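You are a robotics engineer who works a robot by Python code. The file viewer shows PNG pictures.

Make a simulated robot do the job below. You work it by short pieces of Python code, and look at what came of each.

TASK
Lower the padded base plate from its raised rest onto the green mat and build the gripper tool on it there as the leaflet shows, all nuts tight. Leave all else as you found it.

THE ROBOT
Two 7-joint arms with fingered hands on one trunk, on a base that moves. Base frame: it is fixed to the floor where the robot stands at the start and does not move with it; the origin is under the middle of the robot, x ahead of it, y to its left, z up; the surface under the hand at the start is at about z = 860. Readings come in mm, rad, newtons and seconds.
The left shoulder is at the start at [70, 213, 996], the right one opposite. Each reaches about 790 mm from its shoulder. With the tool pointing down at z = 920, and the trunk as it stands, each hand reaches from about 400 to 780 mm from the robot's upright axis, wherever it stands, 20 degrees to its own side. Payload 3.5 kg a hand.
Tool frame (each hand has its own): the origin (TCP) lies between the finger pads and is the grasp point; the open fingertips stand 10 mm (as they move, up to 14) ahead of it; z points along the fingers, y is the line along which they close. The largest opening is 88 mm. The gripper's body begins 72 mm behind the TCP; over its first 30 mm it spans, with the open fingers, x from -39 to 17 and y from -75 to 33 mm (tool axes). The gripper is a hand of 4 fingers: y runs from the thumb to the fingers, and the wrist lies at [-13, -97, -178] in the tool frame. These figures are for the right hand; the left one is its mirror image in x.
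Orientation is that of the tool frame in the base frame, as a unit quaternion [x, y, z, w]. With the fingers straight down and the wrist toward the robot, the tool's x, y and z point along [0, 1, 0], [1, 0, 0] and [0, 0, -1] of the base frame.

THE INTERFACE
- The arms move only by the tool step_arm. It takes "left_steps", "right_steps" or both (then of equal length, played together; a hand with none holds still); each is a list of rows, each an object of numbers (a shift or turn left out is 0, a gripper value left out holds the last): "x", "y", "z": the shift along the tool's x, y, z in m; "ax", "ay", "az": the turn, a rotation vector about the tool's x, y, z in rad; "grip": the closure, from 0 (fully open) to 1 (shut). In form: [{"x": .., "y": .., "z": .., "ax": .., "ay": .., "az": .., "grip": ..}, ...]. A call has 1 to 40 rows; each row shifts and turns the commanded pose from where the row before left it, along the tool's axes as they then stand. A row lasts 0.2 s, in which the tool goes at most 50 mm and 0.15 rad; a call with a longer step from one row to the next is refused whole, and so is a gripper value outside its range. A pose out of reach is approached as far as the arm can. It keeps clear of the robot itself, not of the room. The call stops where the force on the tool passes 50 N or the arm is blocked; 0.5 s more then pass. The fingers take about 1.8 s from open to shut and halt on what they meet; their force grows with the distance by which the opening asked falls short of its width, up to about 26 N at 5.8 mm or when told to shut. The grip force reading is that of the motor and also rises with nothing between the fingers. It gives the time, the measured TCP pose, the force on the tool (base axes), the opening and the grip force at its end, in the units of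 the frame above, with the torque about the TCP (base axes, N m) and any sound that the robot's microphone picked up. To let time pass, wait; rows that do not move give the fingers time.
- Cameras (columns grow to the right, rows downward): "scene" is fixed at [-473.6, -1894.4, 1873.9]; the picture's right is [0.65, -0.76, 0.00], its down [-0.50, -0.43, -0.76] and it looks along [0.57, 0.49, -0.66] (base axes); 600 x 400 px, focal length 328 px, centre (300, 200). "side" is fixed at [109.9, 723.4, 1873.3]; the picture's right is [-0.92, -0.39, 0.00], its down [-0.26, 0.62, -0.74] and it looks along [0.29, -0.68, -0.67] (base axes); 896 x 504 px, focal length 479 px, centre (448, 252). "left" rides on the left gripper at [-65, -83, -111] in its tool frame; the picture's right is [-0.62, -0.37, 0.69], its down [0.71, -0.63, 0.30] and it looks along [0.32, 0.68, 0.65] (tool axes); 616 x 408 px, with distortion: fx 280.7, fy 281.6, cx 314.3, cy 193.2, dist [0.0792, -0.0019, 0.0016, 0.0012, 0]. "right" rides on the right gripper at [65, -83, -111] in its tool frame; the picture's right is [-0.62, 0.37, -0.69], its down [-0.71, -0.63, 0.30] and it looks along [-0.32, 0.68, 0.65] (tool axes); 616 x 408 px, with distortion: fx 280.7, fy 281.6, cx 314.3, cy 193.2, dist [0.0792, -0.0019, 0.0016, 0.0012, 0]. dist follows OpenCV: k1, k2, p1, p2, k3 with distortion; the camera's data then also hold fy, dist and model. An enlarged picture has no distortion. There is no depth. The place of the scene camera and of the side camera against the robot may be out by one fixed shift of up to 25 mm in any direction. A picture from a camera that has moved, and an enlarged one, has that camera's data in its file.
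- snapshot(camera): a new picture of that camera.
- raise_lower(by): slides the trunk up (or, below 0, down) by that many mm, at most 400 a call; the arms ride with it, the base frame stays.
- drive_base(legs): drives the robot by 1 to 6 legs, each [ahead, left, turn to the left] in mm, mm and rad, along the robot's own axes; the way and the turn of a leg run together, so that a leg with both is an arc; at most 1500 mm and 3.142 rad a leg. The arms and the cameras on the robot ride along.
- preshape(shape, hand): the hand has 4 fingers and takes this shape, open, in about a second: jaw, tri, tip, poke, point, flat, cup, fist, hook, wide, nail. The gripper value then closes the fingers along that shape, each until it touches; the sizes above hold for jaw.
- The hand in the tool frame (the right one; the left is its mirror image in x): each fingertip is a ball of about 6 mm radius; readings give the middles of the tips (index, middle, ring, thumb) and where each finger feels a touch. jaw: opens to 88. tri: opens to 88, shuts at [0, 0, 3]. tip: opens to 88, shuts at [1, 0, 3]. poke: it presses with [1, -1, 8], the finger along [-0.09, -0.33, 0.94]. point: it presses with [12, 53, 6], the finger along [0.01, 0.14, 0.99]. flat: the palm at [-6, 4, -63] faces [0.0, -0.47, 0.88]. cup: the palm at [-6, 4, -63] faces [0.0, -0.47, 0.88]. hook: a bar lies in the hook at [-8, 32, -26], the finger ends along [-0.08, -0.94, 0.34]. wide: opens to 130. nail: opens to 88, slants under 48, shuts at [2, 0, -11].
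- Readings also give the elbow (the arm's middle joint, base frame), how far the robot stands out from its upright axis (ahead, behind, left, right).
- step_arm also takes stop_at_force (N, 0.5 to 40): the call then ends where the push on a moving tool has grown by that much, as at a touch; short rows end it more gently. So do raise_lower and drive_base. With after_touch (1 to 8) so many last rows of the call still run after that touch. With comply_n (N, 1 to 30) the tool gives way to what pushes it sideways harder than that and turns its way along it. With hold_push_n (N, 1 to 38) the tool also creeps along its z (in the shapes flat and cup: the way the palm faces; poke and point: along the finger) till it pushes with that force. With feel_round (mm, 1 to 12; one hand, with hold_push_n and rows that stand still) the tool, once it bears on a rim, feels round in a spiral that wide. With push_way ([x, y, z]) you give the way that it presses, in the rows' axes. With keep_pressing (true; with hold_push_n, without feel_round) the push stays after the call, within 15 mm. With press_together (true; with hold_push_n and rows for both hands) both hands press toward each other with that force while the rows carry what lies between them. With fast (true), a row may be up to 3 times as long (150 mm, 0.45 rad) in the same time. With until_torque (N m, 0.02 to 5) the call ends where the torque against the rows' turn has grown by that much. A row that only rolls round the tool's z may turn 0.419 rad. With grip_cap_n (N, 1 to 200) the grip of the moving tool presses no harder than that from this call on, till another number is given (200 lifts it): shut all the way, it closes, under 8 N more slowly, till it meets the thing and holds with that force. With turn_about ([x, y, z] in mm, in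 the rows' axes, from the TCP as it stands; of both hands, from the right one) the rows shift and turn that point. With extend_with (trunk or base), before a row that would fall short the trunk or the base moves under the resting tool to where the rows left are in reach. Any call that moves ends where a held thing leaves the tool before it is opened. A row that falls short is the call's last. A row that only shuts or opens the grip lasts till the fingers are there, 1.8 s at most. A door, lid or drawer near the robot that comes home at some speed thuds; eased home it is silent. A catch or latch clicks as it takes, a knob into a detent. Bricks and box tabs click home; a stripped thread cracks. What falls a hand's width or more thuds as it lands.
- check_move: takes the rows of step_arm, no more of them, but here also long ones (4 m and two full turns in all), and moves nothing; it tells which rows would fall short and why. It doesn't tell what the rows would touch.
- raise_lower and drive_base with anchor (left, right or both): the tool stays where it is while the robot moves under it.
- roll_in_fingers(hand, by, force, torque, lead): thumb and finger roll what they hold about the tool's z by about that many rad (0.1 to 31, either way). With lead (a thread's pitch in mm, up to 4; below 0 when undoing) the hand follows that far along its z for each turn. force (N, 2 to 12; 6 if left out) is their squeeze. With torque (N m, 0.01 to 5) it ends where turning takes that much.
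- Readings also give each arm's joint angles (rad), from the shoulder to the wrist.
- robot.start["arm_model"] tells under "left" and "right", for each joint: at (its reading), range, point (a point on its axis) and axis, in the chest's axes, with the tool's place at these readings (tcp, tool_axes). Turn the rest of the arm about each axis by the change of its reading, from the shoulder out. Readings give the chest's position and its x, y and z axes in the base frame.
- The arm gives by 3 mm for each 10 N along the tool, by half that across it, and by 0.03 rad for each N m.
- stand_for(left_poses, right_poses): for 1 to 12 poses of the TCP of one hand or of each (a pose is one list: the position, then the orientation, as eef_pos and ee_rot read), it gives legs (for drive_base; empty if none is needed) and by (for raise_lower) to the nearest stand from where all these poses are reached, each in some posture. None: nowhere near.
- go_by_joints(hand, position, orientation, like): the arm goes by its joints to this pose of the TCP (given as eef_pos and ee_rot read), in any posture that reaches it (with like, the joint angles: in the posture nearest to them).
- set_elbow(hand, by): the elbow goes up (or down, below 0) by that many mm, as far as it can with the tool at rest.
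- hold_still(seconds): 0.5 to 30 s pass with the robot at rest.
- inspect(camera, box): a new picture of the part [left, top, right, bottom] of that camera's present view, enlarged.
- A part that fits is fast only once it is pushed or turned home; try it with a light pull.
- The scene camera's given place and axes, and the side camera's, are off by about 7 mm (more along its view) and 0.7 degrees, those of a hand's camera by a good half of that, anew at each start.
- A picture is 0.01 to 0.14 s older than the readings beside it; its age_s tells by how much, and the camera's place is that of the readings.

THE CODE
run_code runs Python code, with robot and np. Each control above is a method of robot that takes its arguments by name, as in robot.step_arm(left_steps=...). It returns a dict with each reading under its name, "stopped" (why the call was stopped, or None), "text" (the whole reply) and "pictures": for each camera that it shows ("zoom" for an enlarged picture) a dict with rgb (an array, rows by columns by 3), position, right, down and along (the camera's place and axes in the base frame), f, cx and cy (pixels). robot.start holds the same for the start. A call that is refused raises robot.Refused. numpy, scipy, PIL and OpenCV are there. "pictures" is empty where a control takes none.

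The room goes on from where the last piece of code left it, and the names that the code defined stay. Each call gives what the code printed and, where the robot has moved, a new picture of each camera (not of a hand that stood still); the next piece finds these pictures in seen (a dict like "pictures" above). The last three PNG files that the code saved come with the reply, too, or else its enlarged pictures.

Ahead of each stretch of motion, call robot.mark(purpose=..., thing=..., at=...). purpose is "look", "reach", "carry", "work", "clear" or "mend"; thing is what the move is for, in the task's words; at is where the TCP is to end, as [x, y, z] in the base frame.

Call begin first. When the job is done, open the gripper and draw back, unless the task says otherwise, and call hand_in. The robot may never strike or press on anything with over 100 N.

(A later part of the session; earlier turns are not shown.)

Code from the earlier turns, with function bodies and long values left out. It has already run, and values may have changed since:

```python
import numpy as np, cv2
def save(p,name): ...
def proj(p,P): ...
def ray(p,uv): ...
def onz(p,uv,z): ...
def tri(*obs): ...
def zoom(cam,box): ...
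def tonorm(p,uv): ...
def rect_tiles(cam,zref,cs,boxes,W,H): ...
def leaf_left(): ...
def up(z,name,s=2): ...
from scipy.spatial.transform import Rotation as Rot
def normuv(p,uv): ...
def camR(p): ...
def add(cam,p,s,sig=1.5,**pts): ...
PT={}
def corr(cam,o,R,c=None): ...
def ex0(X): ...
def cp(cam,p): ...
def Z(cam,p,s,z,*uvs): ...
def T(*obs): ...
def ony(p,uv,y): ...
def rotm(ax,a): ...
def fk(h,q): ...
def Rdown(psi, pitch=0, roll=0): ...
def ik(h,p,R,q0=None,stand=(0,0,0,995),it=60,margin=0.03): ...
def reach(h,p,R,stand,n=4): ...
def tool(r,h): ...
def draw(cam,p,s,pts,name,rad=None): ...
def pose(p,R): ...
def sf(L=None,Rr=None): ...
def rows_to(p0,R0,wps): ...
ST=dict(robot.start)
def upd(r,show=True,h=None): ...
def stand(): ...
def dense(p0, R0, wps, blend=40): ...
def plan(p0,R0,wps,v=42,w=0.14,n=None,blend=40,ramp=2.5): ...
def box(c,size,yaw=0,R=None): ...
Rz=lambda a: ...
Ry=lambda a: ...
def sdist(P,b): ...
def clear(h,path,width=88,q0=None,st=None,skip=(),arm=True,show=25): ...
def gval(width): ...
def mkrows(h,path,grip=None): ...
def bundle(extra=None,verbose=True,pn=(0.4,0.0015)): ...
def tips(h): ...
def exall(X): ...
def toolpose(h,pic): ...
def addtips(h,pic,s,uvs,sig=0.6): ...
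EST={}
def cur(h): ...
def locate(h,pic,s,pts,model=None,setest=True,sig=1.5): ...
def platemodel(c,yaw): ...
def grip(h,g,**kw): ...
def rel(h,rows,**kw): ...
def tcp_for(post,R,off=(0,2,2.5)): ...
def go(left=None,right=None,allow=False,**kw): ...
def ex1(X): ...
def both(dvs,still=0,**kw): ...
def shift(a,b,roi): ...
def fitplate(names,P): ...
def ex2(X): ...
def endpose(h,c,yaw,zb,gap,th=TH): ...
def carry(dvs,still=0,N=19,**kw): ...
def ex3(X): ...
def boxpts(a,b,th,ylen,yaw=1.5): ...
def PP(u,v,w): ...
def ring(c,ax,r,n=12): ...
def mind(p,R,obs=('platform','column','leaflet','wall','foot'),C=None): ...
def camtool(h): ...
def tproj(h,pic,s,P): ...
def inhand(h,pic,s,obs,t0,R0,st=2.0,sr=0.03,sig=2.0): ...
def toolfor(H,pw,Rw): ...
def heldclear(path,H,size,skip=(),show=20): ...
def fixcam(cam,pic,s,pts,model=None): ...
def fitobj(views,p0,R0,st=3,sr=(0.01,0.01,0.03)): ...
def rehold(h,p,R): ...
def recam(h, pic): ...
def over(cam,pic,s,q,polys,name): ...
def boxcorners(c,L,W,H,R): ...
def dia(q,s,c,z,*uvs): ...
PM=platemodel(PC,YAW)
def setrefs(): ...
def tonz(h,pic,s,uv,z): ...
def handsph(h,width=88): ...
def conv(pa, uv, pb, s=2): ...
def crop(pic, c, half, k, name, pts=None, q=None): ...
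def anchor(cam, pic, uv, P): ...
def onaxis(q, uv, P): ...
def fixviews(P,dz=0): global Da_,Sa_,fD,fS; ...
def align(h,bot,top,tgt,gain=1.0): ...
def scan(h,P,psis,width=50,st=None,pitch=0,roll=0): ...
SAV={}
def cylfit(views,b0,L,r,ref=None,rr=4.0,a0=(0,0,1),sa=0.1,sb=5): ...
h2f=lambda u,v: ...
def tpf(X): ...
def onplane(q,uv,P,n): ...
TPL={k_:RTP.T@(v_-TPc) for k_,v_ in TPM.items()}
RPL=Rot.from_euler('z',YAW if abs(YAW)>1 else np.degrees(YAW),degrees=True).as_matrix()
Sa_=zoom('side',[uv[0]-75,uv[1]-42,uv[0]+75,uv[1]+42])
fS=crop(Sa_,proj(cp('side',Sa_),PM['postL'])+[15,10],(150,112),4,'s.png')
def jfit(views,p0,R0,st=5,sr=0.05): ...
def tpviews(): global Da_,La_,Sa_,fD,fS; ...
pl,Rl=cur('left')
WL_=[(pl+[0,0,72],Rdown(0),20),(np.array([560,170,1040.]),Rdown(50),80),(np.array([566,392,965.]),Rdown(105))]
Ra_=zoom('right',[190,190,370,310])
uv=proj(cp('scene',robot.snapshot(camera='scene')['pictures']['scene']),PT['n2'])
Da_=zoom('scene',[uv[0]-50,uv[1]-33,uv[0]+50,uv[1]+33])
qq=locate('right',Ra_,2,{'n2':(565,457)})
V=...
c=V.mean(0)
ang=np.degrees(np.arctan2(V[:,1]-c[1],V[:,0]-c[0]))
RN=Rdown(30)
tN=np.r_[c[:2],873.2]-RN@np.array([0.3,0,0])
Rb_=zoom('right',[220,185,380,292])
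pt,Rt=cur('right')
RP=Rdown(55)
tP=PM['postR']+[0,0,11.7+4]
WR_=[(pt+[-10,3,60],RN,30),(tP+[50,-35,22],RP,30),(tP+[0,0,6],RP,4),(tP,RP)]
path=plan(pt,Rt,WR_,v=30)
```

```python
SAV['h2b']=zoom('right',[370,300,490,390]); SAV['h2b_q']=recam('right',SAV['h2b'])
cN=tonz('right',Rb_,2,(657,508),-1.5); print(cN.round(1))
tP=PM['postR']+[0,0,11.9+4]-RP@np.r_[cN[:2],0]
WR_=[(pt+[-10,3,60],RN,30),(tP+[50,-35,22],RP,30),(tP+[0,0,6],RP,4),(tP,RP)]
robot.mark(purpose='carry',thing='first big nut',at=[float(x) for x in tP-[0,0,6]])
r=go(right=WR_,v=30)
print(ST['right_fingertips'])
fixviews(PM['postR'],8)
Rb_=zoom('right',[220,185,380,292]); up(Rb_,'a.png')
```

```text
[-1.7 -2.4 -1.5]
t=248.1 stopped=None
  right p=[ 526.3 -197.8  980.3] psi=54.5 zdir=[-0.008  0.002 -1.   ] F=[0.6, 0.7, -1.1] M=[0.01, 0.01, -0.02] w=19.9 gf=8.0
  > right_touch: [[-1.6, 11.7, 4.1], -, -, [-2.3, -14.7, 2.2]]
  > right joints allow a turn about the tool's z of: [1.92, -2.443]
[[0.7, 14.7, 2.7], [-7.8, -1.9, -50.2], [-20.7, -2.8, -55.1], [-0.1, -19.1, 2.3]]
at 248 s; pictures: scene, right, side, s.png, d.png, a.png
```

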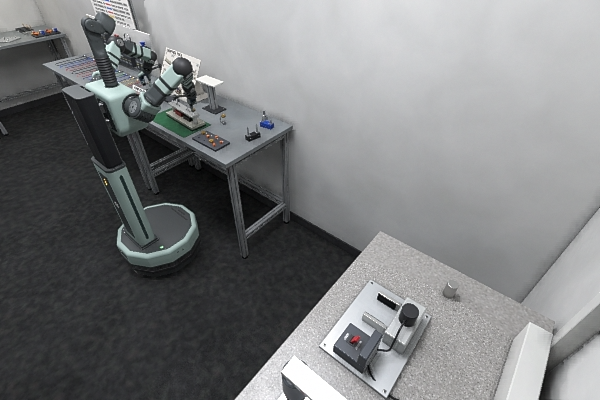

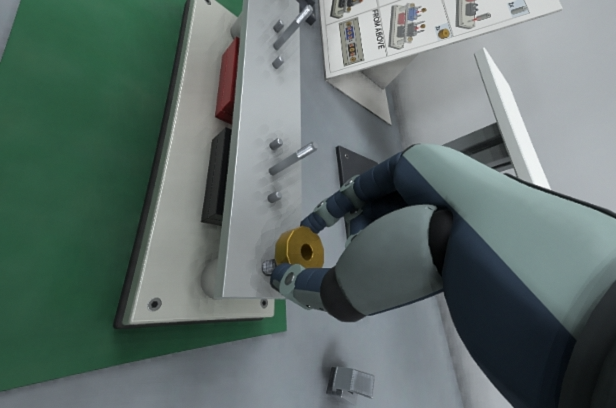

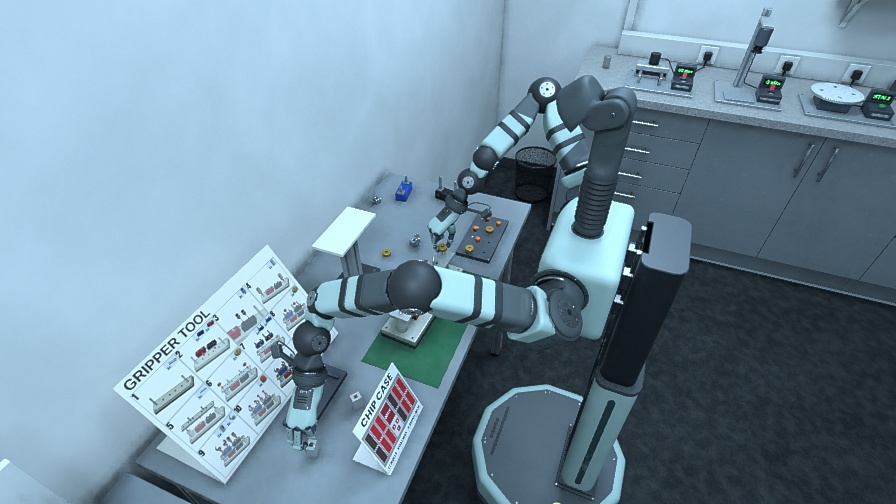

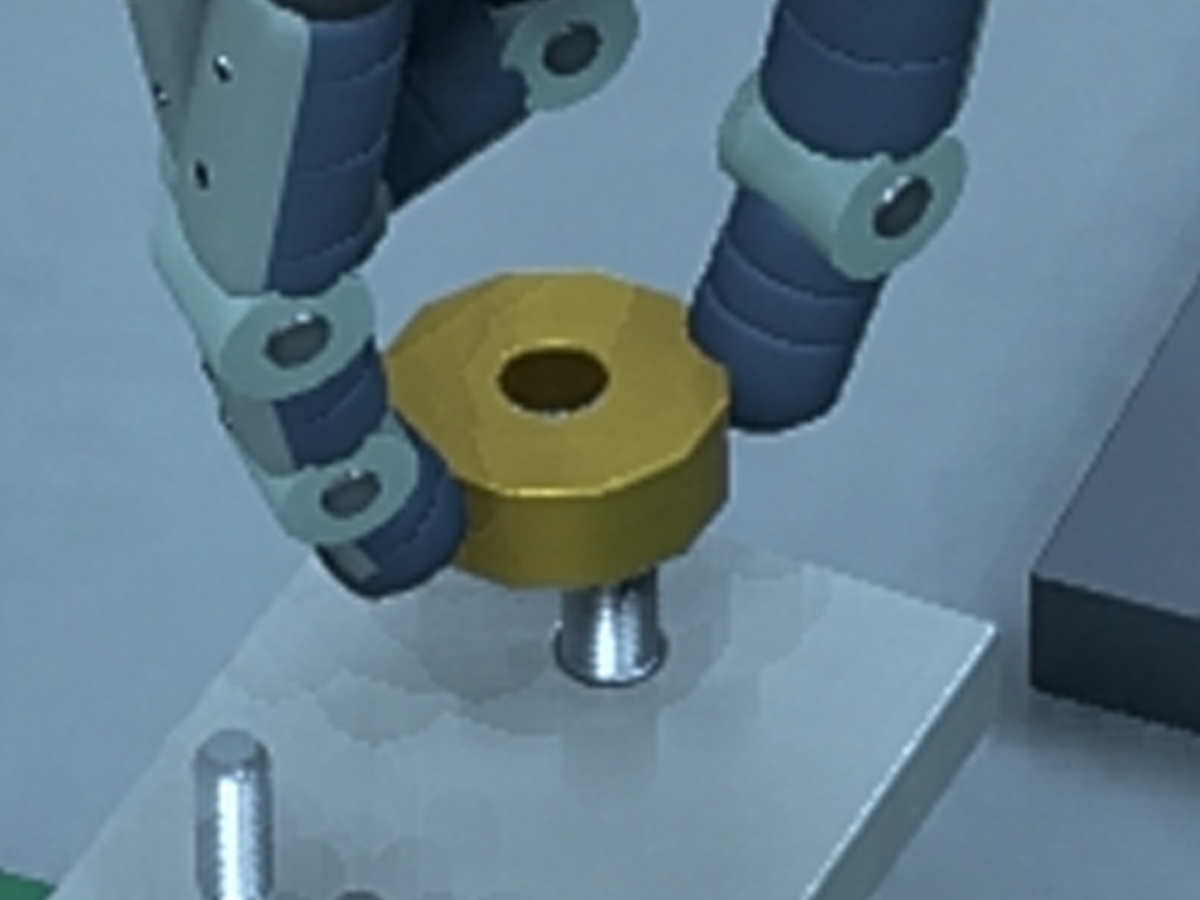

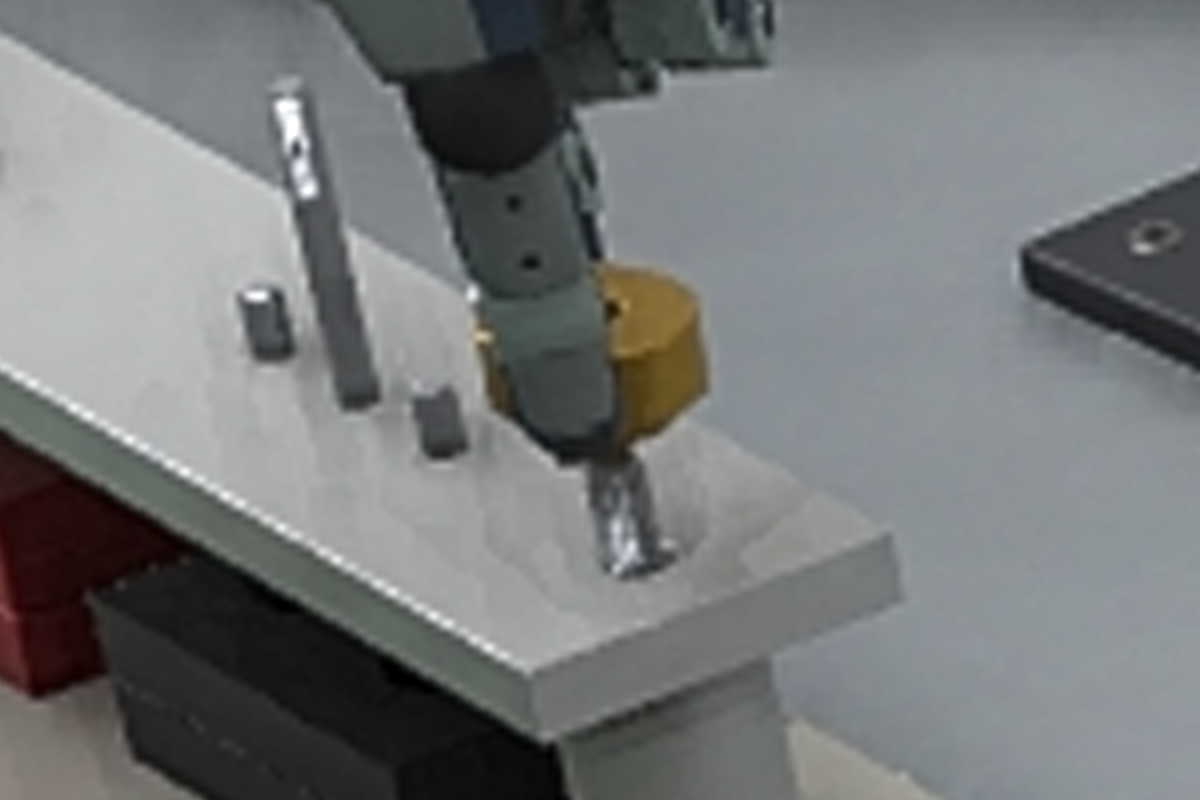

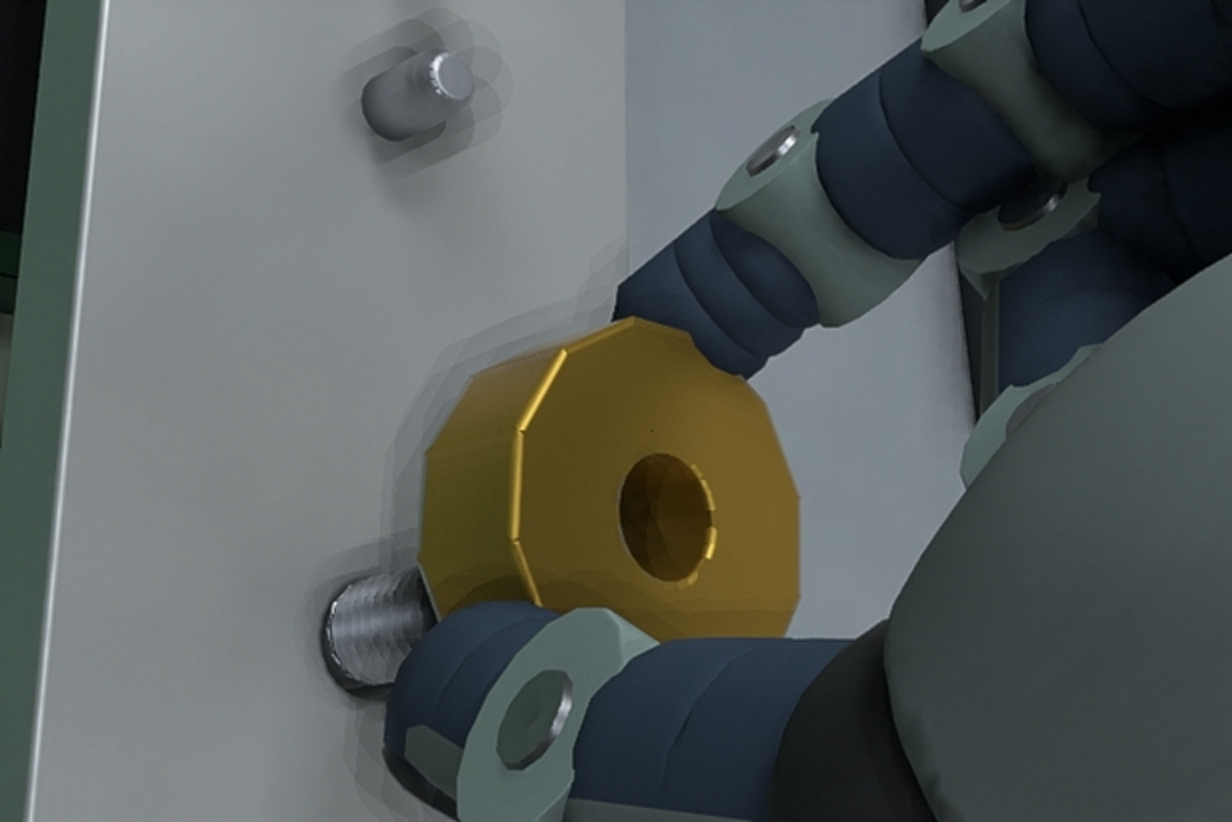

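```python
TOPR=RPL.copy(); TOPp=PP(-0.1,-0.25,60.05)
for k_,v_ in TPL.items(): PM['T'+k_]=TOPp+TOPR@v_
for k_,(a_,b_) in dict(NL=(-1,1),NR=(-1,-1),FL=(1,1),FR=(1,-1)).items(): PM['T'+k_]=TOPp+TOPR@[26.7*a_,137.6*b_,0]
def nutfit(views,c0,rad=13.8,hb=10.1):
    # views: (q,f,centre uv or None,top vertex uvs,bottom vertex uvs,refs,sig,cs,cr)
    A=[]
    for q,f,cuv,tv,bv,rf,*_ in views:
        cc=onz(q,np.array(f(*cuv),float),c0[2]) if cuv else c0
        A.append([[np.arctan2(*(onz(q,np.array(f(*uv),float),c0[2]-dz)-cc)[1::-1]) for uv in L_] for L_,dz in ((tv,0),(bv,hb))])
    ph=np.angle(np.mean([np.exp(12j*a) for v in A for l in v for a in l]))/12
    V=[]
    for (q,f,cuv,tv,bv,rf,sg,cs,cr),aa in zip(views,A):
        ob=[((0,0,0),cuv)] if cuv else []
        for L_,al,dz in ((tv,aa[0],0),(bv,aa[1],hb)):
            for uv,a in zip(L_,al):
                k=np.round((a-ph)/(np.pi/6))*np.pi/6; ob.append(((rad*np.cos(k),rad*np.sin(k),-dz),uv))
        V.append((q,f,ob,rf,sg,cs,cr))
    p,R=jfit(V,np.array(c0,float),Rot.from_euler('z',ph).as_matrix())
    print('phase',np.degrees(np.arctan2(R[1,0],R[0,0])).round(1),'axis',R[:,2].round(3))
    return p,R
pn,Rn=nutfit([(cp('side',Sa_),fS,(553,380),[(500,272),(598,272),(425,303),(728,368),(727,410),(688,463),(603,494),(505,494)],[(728,502),(685,554),(600,587),(508,586)],[('TthR',(610,648)),('TtsR',(231,747)),('TNR',(995,625))],0.25,1,0.0005),
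 (recam('right',Rb_),h2f,(667,517),[(565,351),(520,431),(514,540),(632,317),(768,407),(800,496),(799,596)],[(471,378),(426,454),(419,561)],[('TdD',(452,76)),('TthR',(369,636))],0.2,2,0.003)],PM['postR']+[2,2,17.5])
bot=pn-Rn[:,2]*13.5; print('bottom off',(bot-PM['postR']).round(2))
```

```text
view 0 [ 0.   0.1  0.3  0.  -0.3 -0.1  0.1 -0.1 -0.4 -1.4 -0.1 -0.1 -0.4 -0.1
  0.1 -0.1  0.5 -0.1 -0.3  0.4 -0.3  0.4  0.2  0.2  0.3  0.4 -0.  -0.2
  0.1  0.8  0.3 -0.2] shift [-0.2  0.4 -0.3] [-0.    0.01  0.01]
   view 1 [-0.1  0.  -0.1 -0.1 -0.2 -0.1 -0.2 -0.1  0.2  0.2 -0.  -0.   0.1  0.2
  0.1  0.1  0.1 -0.1 -0.1 -0.  -0.1 -0.2  0.2  0.   0.1  0. ] shift [-0.1  3.9  1. ] [ 0.16 -0.15 -0.17]
obj in plate frame [   2.44 -117.77   90.71] rot vs R0 (world axes) deg [ 1.66 -0.3   0.45] sd [0.16 0.16 0.21] [0.48 0.41 0.28]
phase 10.2 axis [-0.005 -0.029  1.   ]
bottom off [2.68 4.11 3.51]
at 248 s; pictures: none, as the robot has not moved
```

```python
p1,R1=align('right',bot,pn,PM['postR']+[0,0,1.5],0.7)
r=go(right=[(p1,R1,0.7),(p1-[0,0,9],R1)],v=1.8,w=0.03,stop_at_force=2.5,allow=True)
print(ST['right_fingertips'],p1)
fixviews(PM['postR'],8)
Rb_=zoom('right',[220,185,380,292]); up(Rb_,'a.png')
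```

```text
t=251.0 stopped=None
  right p=[ 522.2 -203.2  969.9] psi=54.5 zdir=[-0.004 -0.018 -1.   ] F=[0.8, 0.7, 0.5] M=[0.01, -0.06, 0.01] w=19.6 gf=8.8
  > right_touch: [[-0.9, 11.9, 3.6], -, -, [-1.8, -14.0, 2.5]]
  > right joints allow a turn about the tool's z of: [1.92, -2.443]
[[-0.8, 14.9, 3.7], [-7.8, -1.9, -50.2], [-20.7, -2.8, -55.1], [0.0, -18.3, 1.5]] [ 522.21490934 -204.89027984  978.31943478]
at 251 s; pictures: scene, right, side, s.png, d.png, a.png
```

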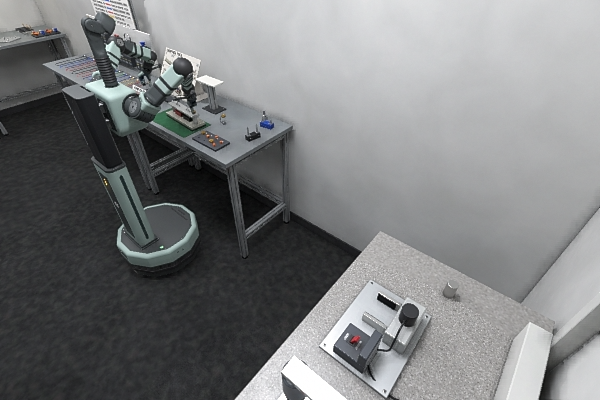

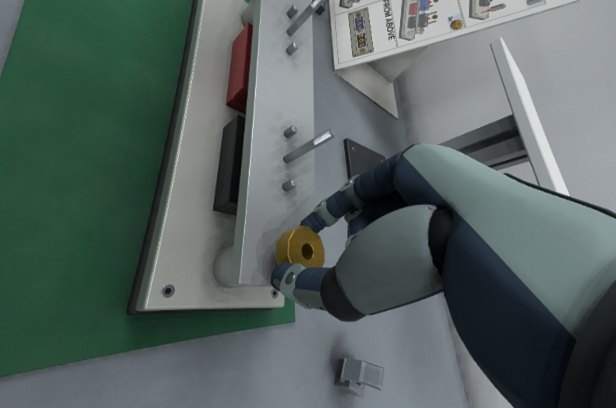

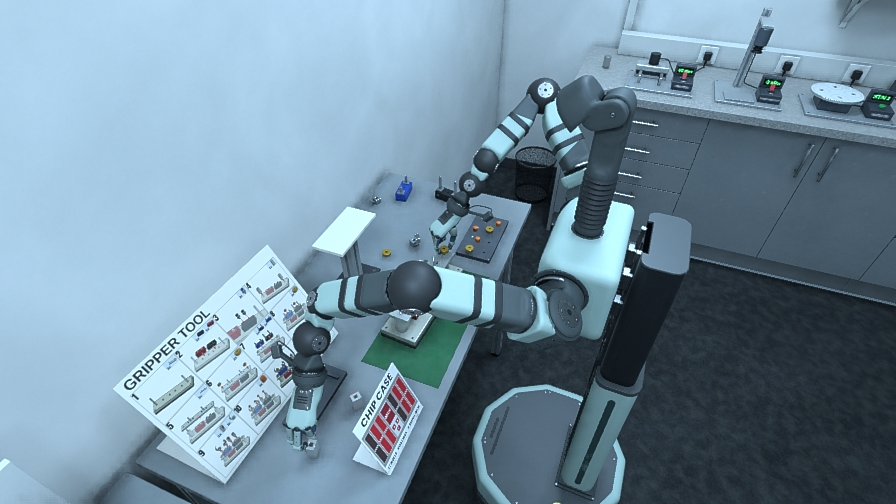

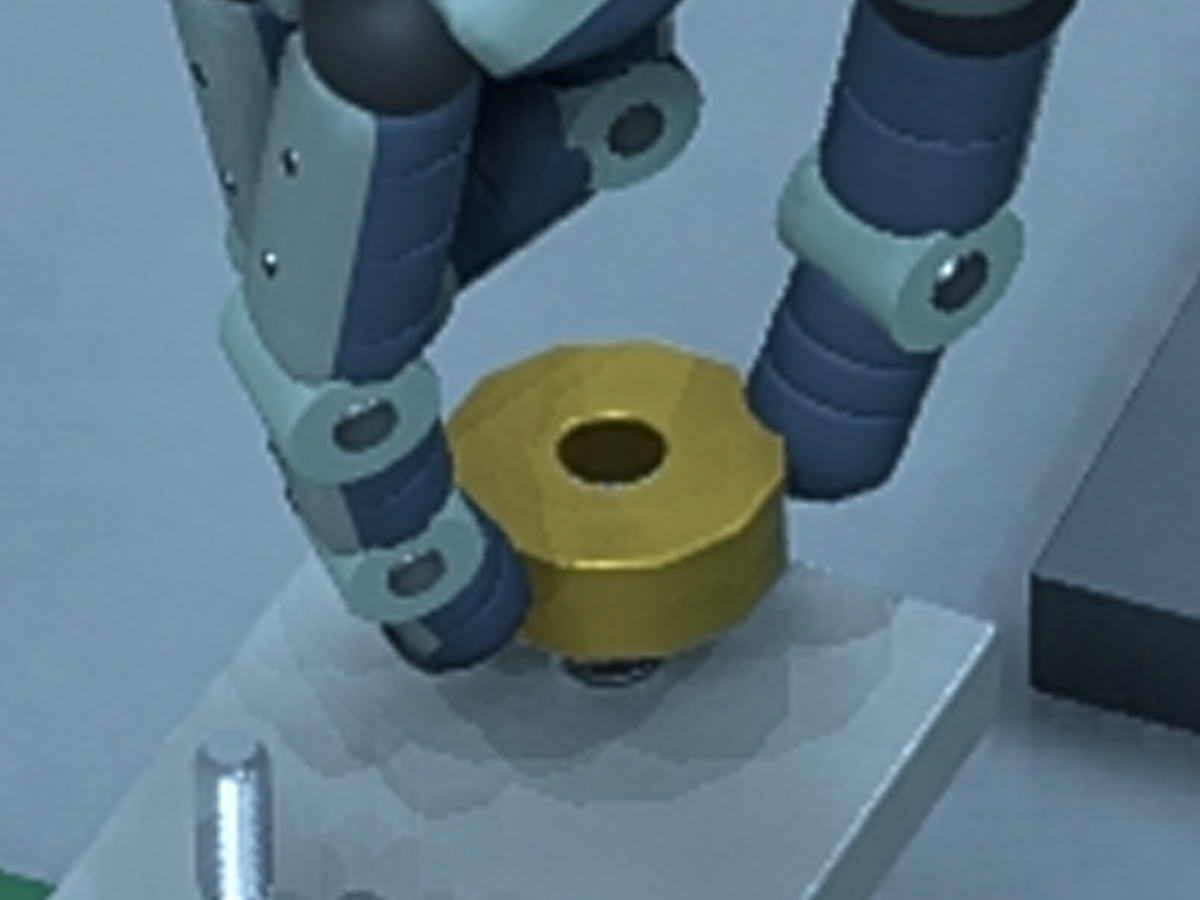

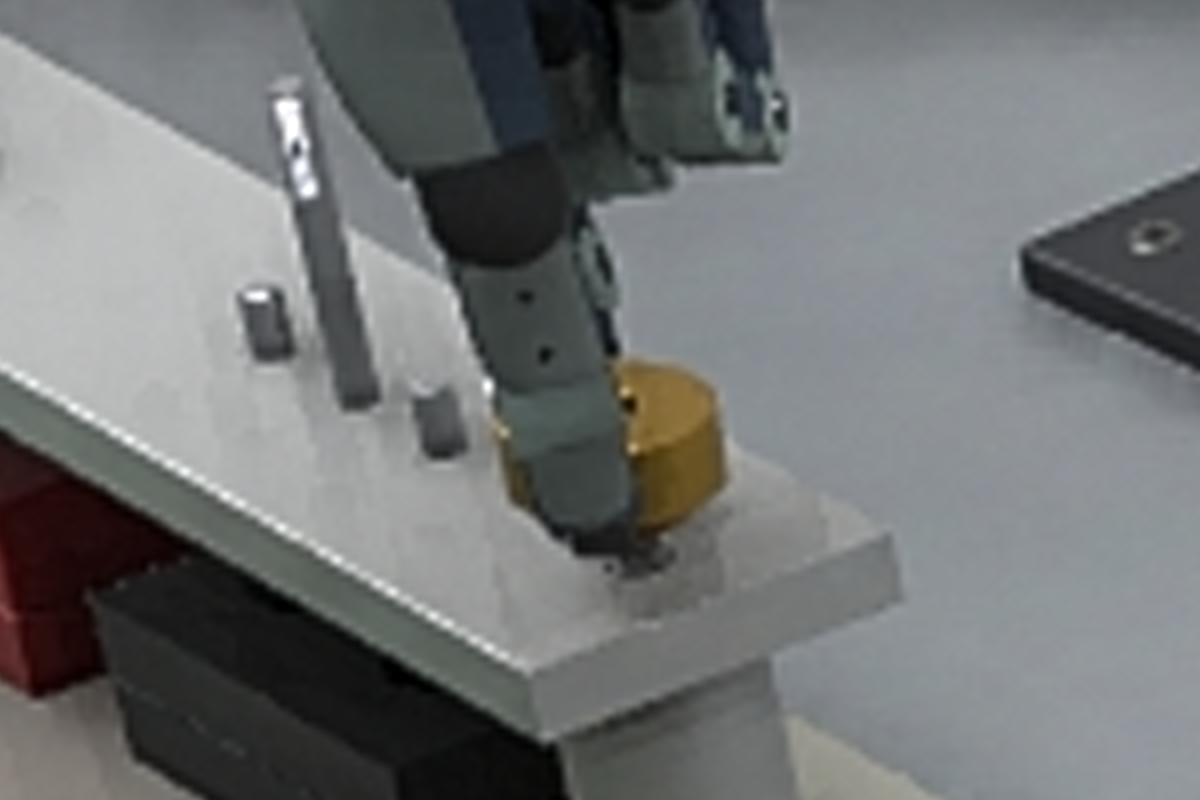

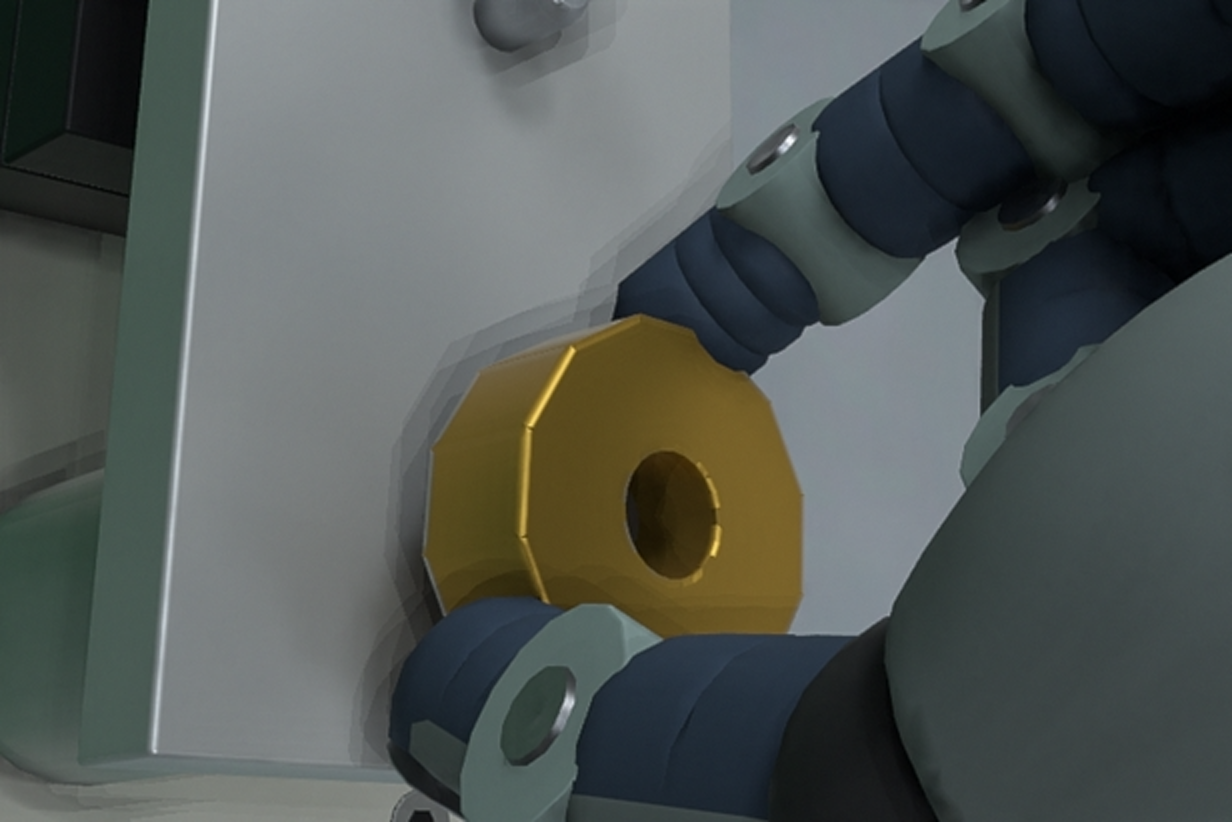

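```python
pt,Rt=cur('right')
robot.mark(purpose='work',thing='first big nut',at=[float(x) for x in pt-[0,0,7]])
r=go(right=[(pt-[0,0,5],Rt)],v=1.2,stop_at_force=2.5,allow=True)
print(ST['right_fingertips'])
fixviews(PM['postR'],8)
Rb_=zoom('right',[220,185,380,292]); up(Rb_,'a.png')
```

```text
t=252.3 stopped=stopped in row 4 (right hand): the force on the tool changed by as much as was asked; the commanded pose now lies on the row's line, as far along as the tool got
  right p=[ 521.1 -204.3  967.6] psi=54.5 zdir=[-0.004 -0.018 -1.   ] F=[1.8, 1.9, -1.6] M=[0.02, -0.03, -0.01] w=19.1 gf=8.1
  > right_touch: [[-0.5, 12.9, 4.1], -, -, [-1.9, -13.3, 2.0]]
  > right joints allow a turn about the tool's z of: [1.92, -2.443]
  > stopped in row 4 (right hand): the force on the tool changed by as much as was asked; the commanded pose now lies on the row's line, as far along as the tool got
  est reset [-1.1  0.6  3.3]
[[0.0, 15.8, 3.0], [-7.8, -1.9, -50.2], [-20.7, -2.8, -55.1], [0.0, -16.8, 1.0]]
at 252 s; pictures: scene, side, s.png, d.png, a.png
```

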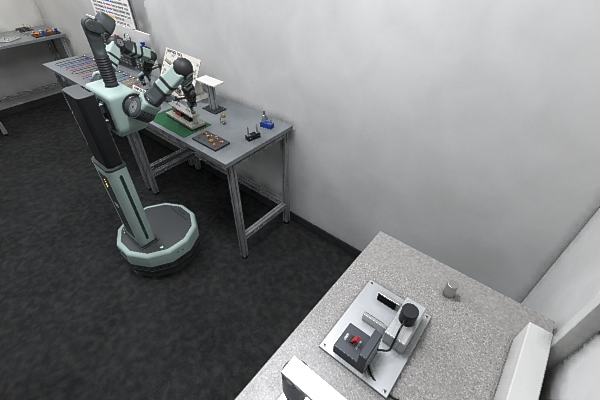

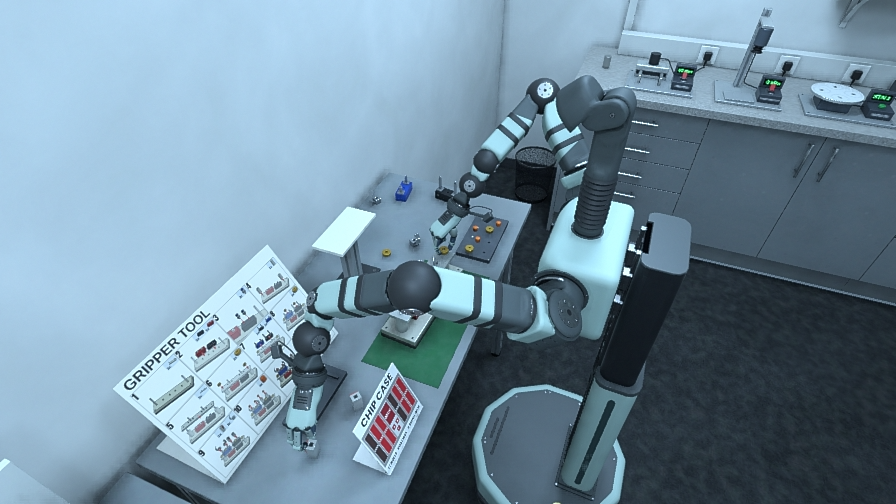

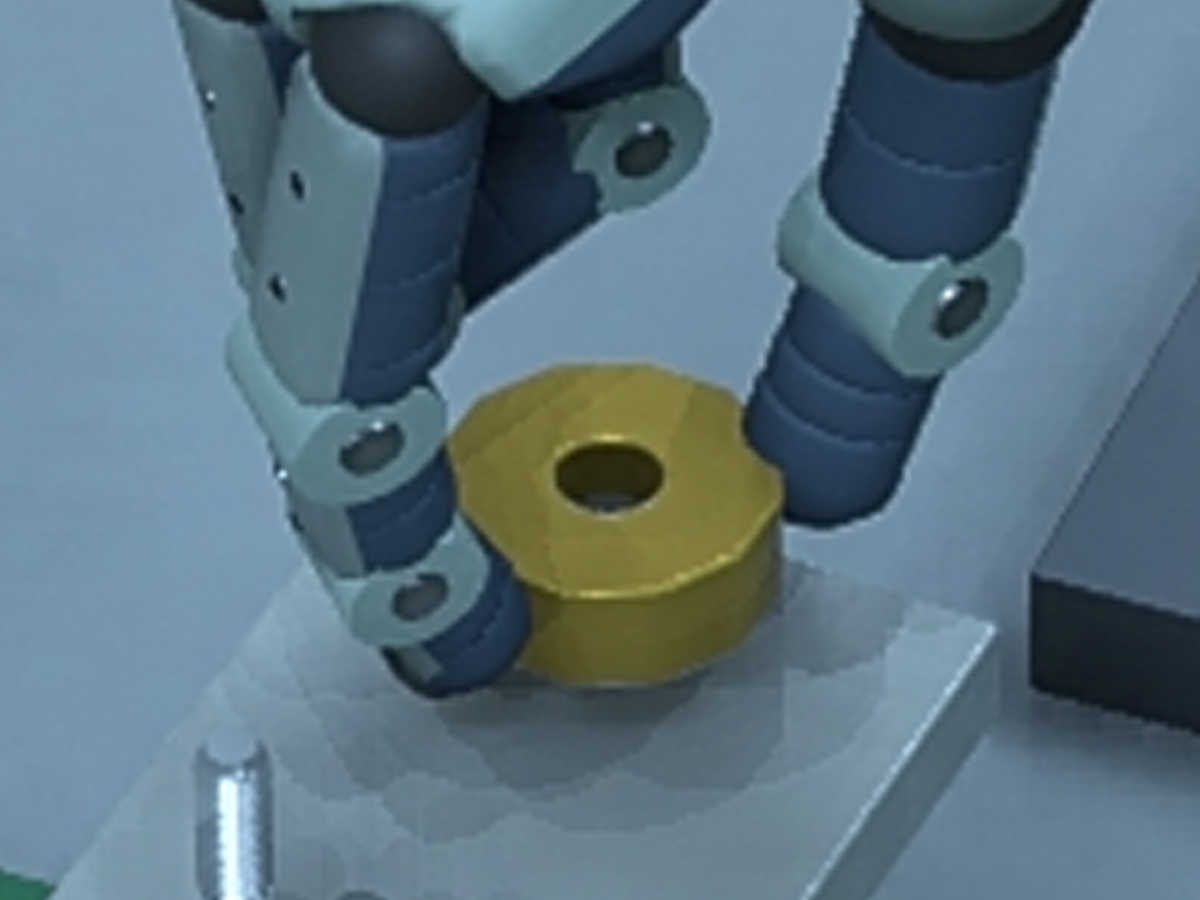

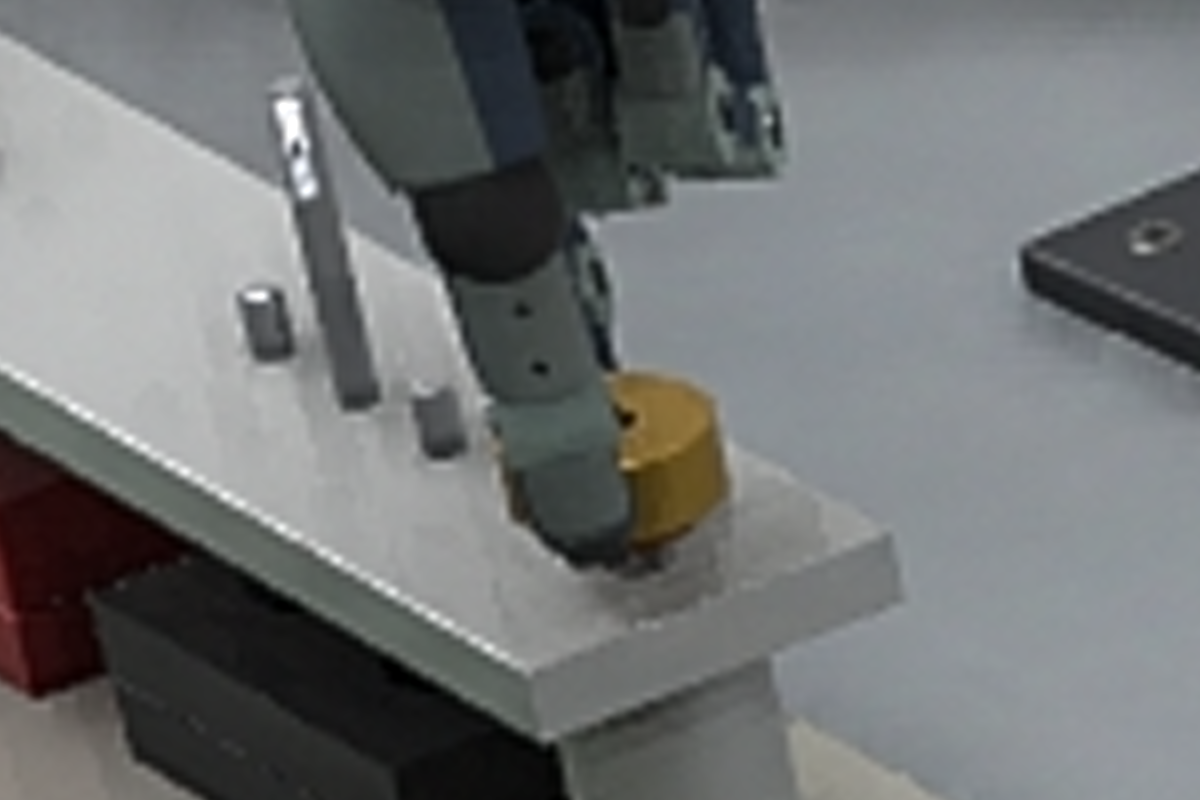

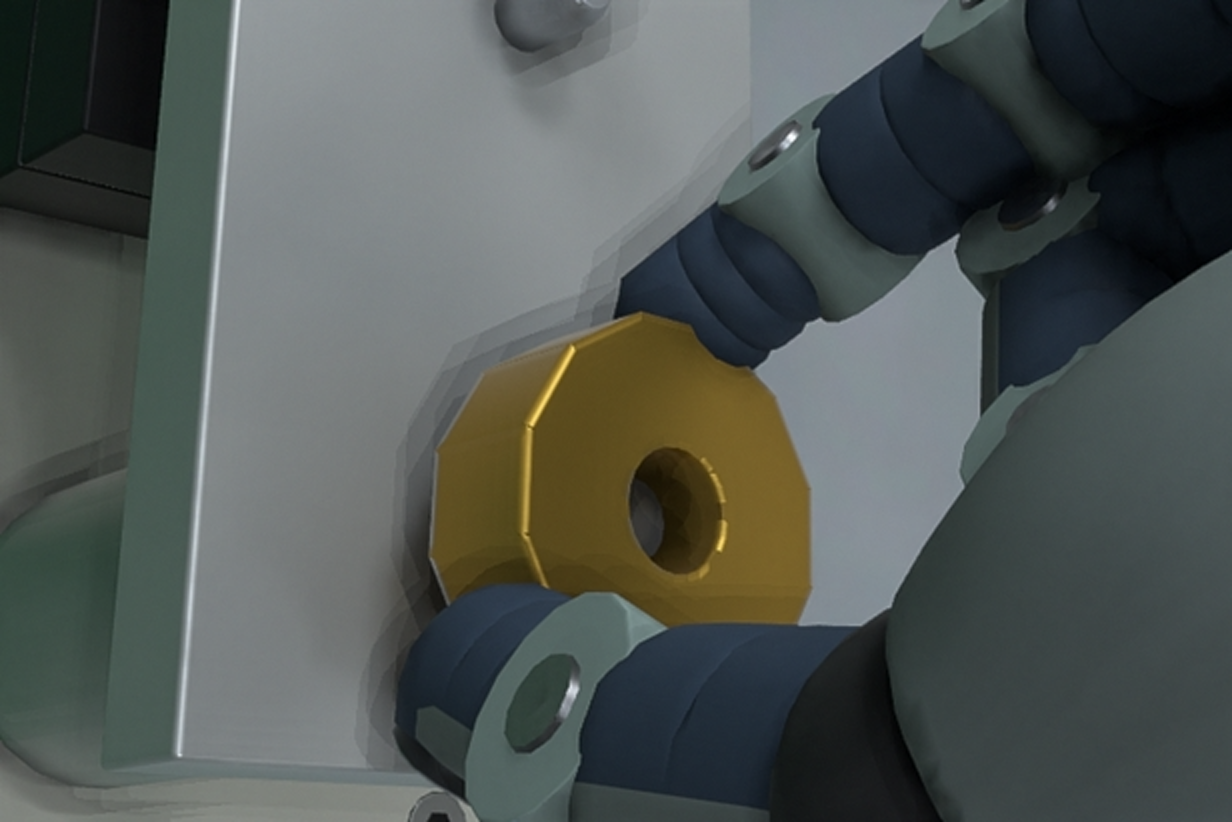

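```python
def nuth(P,uv,ref_uv,ref):
    q=anchor('side',Sa_,fS(*ref_uv),ref); return onaxis(q,fS(*uv),P)
print(nuth(PM['postR'],(608,475),(610,648),PM['TthR']))
r=upd(robot.roll_in_fingers(hand='right',by=6.3,force=6,torque=0.15,lead=1.25),True,'right'); EST.pop('right',None)
print(ST['right_fingertips'])
seen['side']=robot.snapshot(camera='side')['pictures']['side']
fixviews(PM['postR'],8)
Rb_=zoom('right',[220,185,380,292]); up(Rb_,'a.png')
```

```text
[ 524.57 -204.1   969.61]
t=270.9 stopped=None
  right p=[ 522.5 -204.6  967.3] psi=54.5 zdir=[-0.004 -0.018 -1.   ] F=[0.2, -0.2, -0.1] M=[-0.01, -0.01, -0.01] w=26.1 gf=0.1
  > fingers rolled: 6.353
  > strokes: 9
[[5.6, 19.7, 3.5], [-7.4, -1.9, -43.7], [-21.0, -5.0, -50.1], [-5.2, -21.2, 2.5]]
at 271 s; pictures: scene, right, side, s.png, d.png, a.png
```

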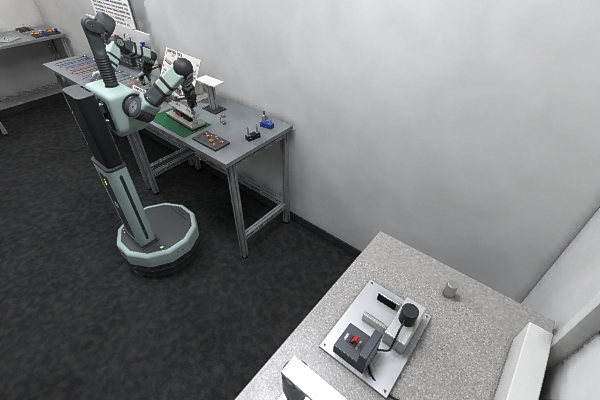

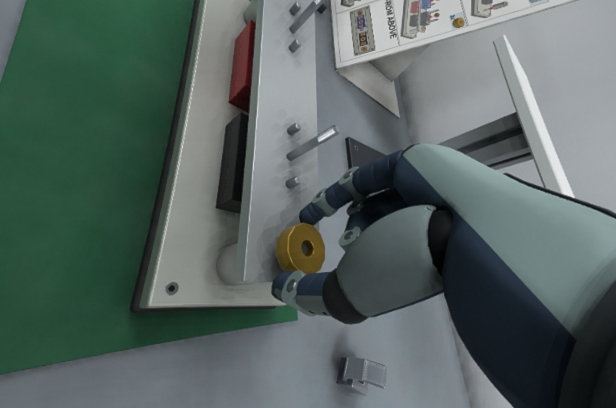

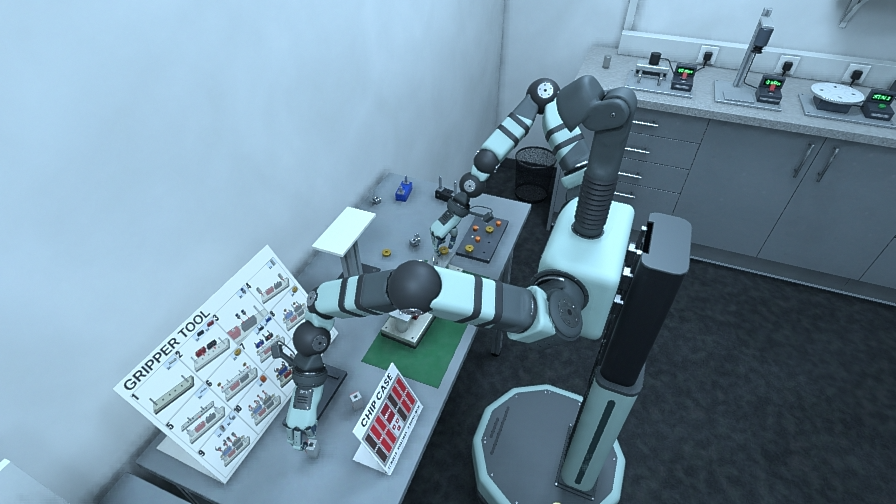

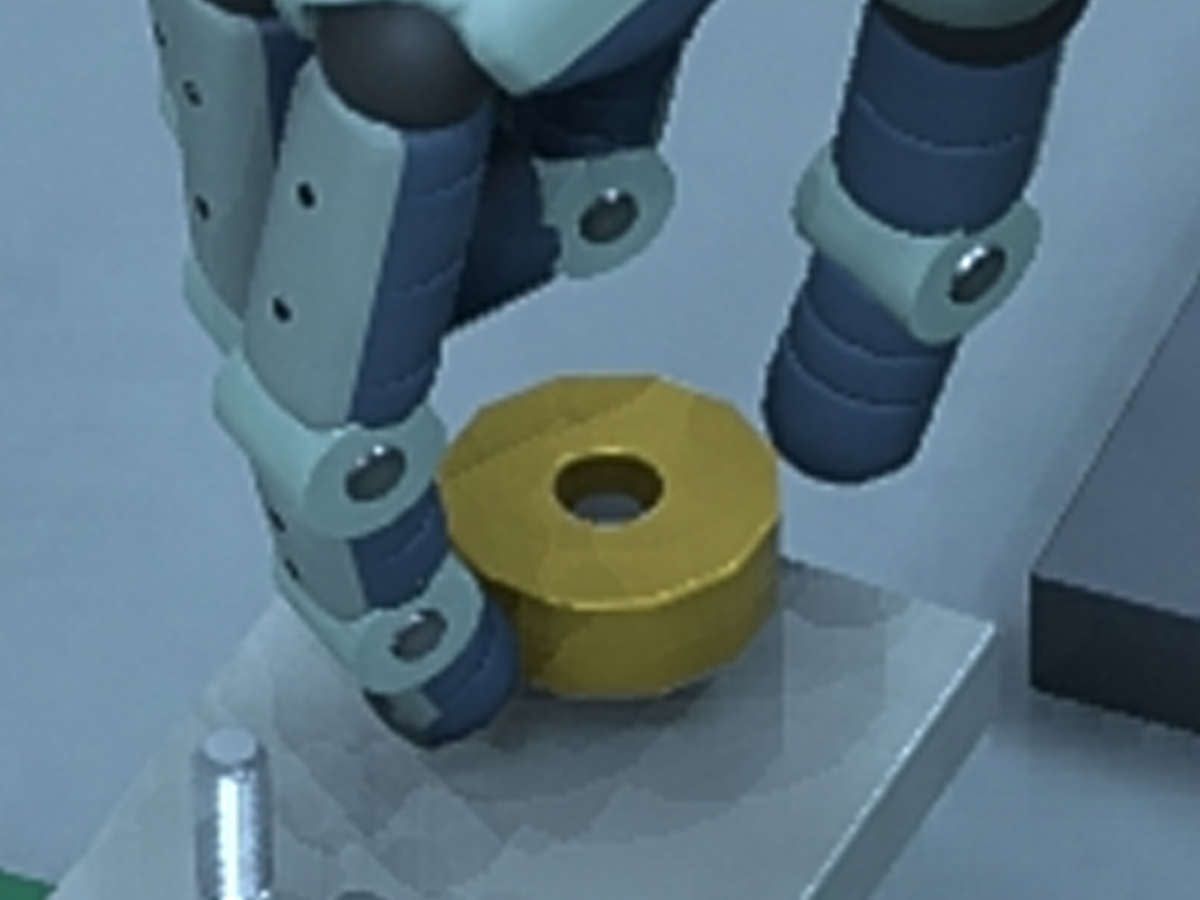

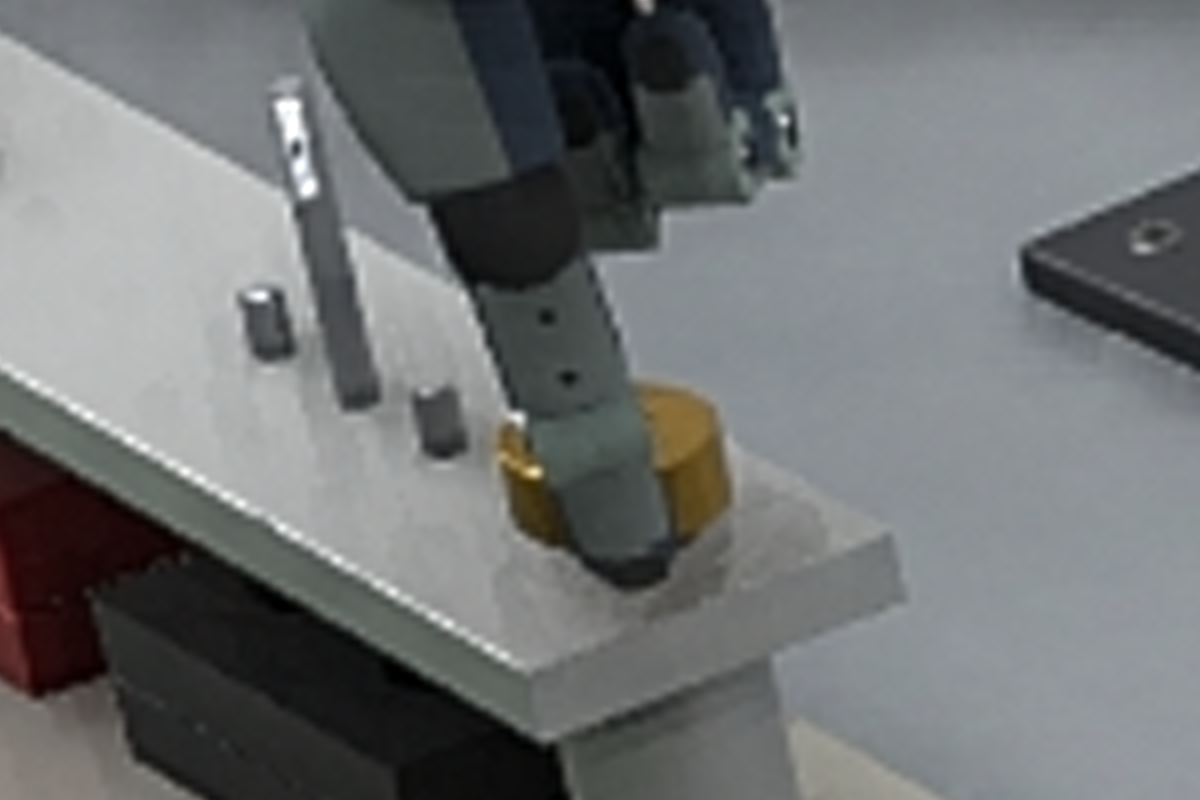

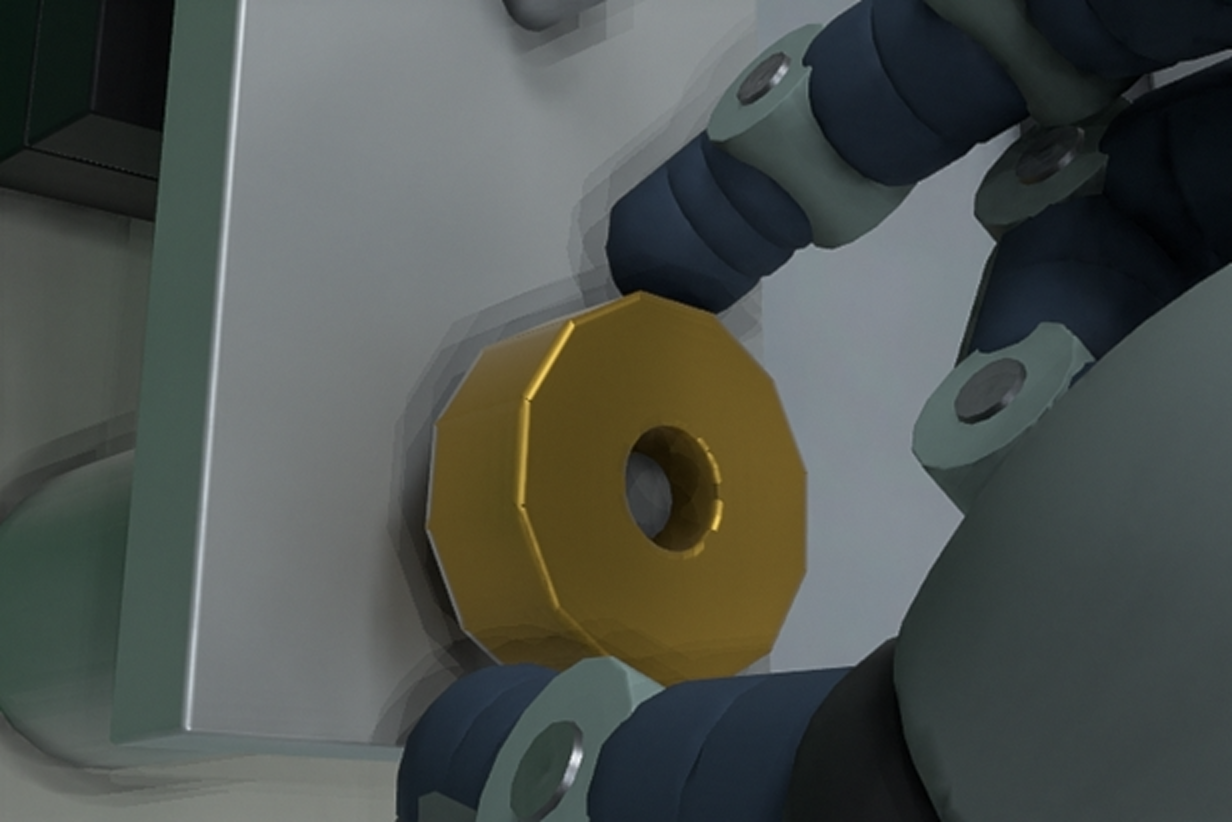

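```python
print(nuth(PM['postR'],(608,487),(610,648),PM['TthR']))
r=upd(robot.roll_in_fingers(hand='right',by=26,force=8,torque=0.15,lead=1.25),True,'right'); EST.pop('right',None)
print(ST['right_fingertips'])
fixviews(PM['postR'],8)
Rb_=zoom('right',[220,185,380,292]); up(Rb_,'a.png')
```

```text
[ 524.58 -204.1   968.34]
t=338.5 stopped=the twist at the wrist rose to the torque asked for
  right p=[ 532.  -192.8  960.6] psi=-20.5 zdir=[-0.006 -0.026 -1.   ] F=[-0.1, -0.4, 1.3] M=[0.01, -0.03, 0.02] w=34.2 gf=0.0
  > left_mean force: [0.11, 0.06, 0.04]
  > right_mean force: [0.34, -0.11, 0.63]
  > fingers rolled: 21.921
  > strokes: 28
  > stopped: the twist at the wrist rose to the torque asked for
[[0.4, 22.8, 2.9], [-6.9, -2.9, -38.4], [-21.2, -6.0, -45.6], [-0.2, -23.7, 3.1]]
at 339 s; pictures: scene, right, side, s.png, d.png, a.png
```

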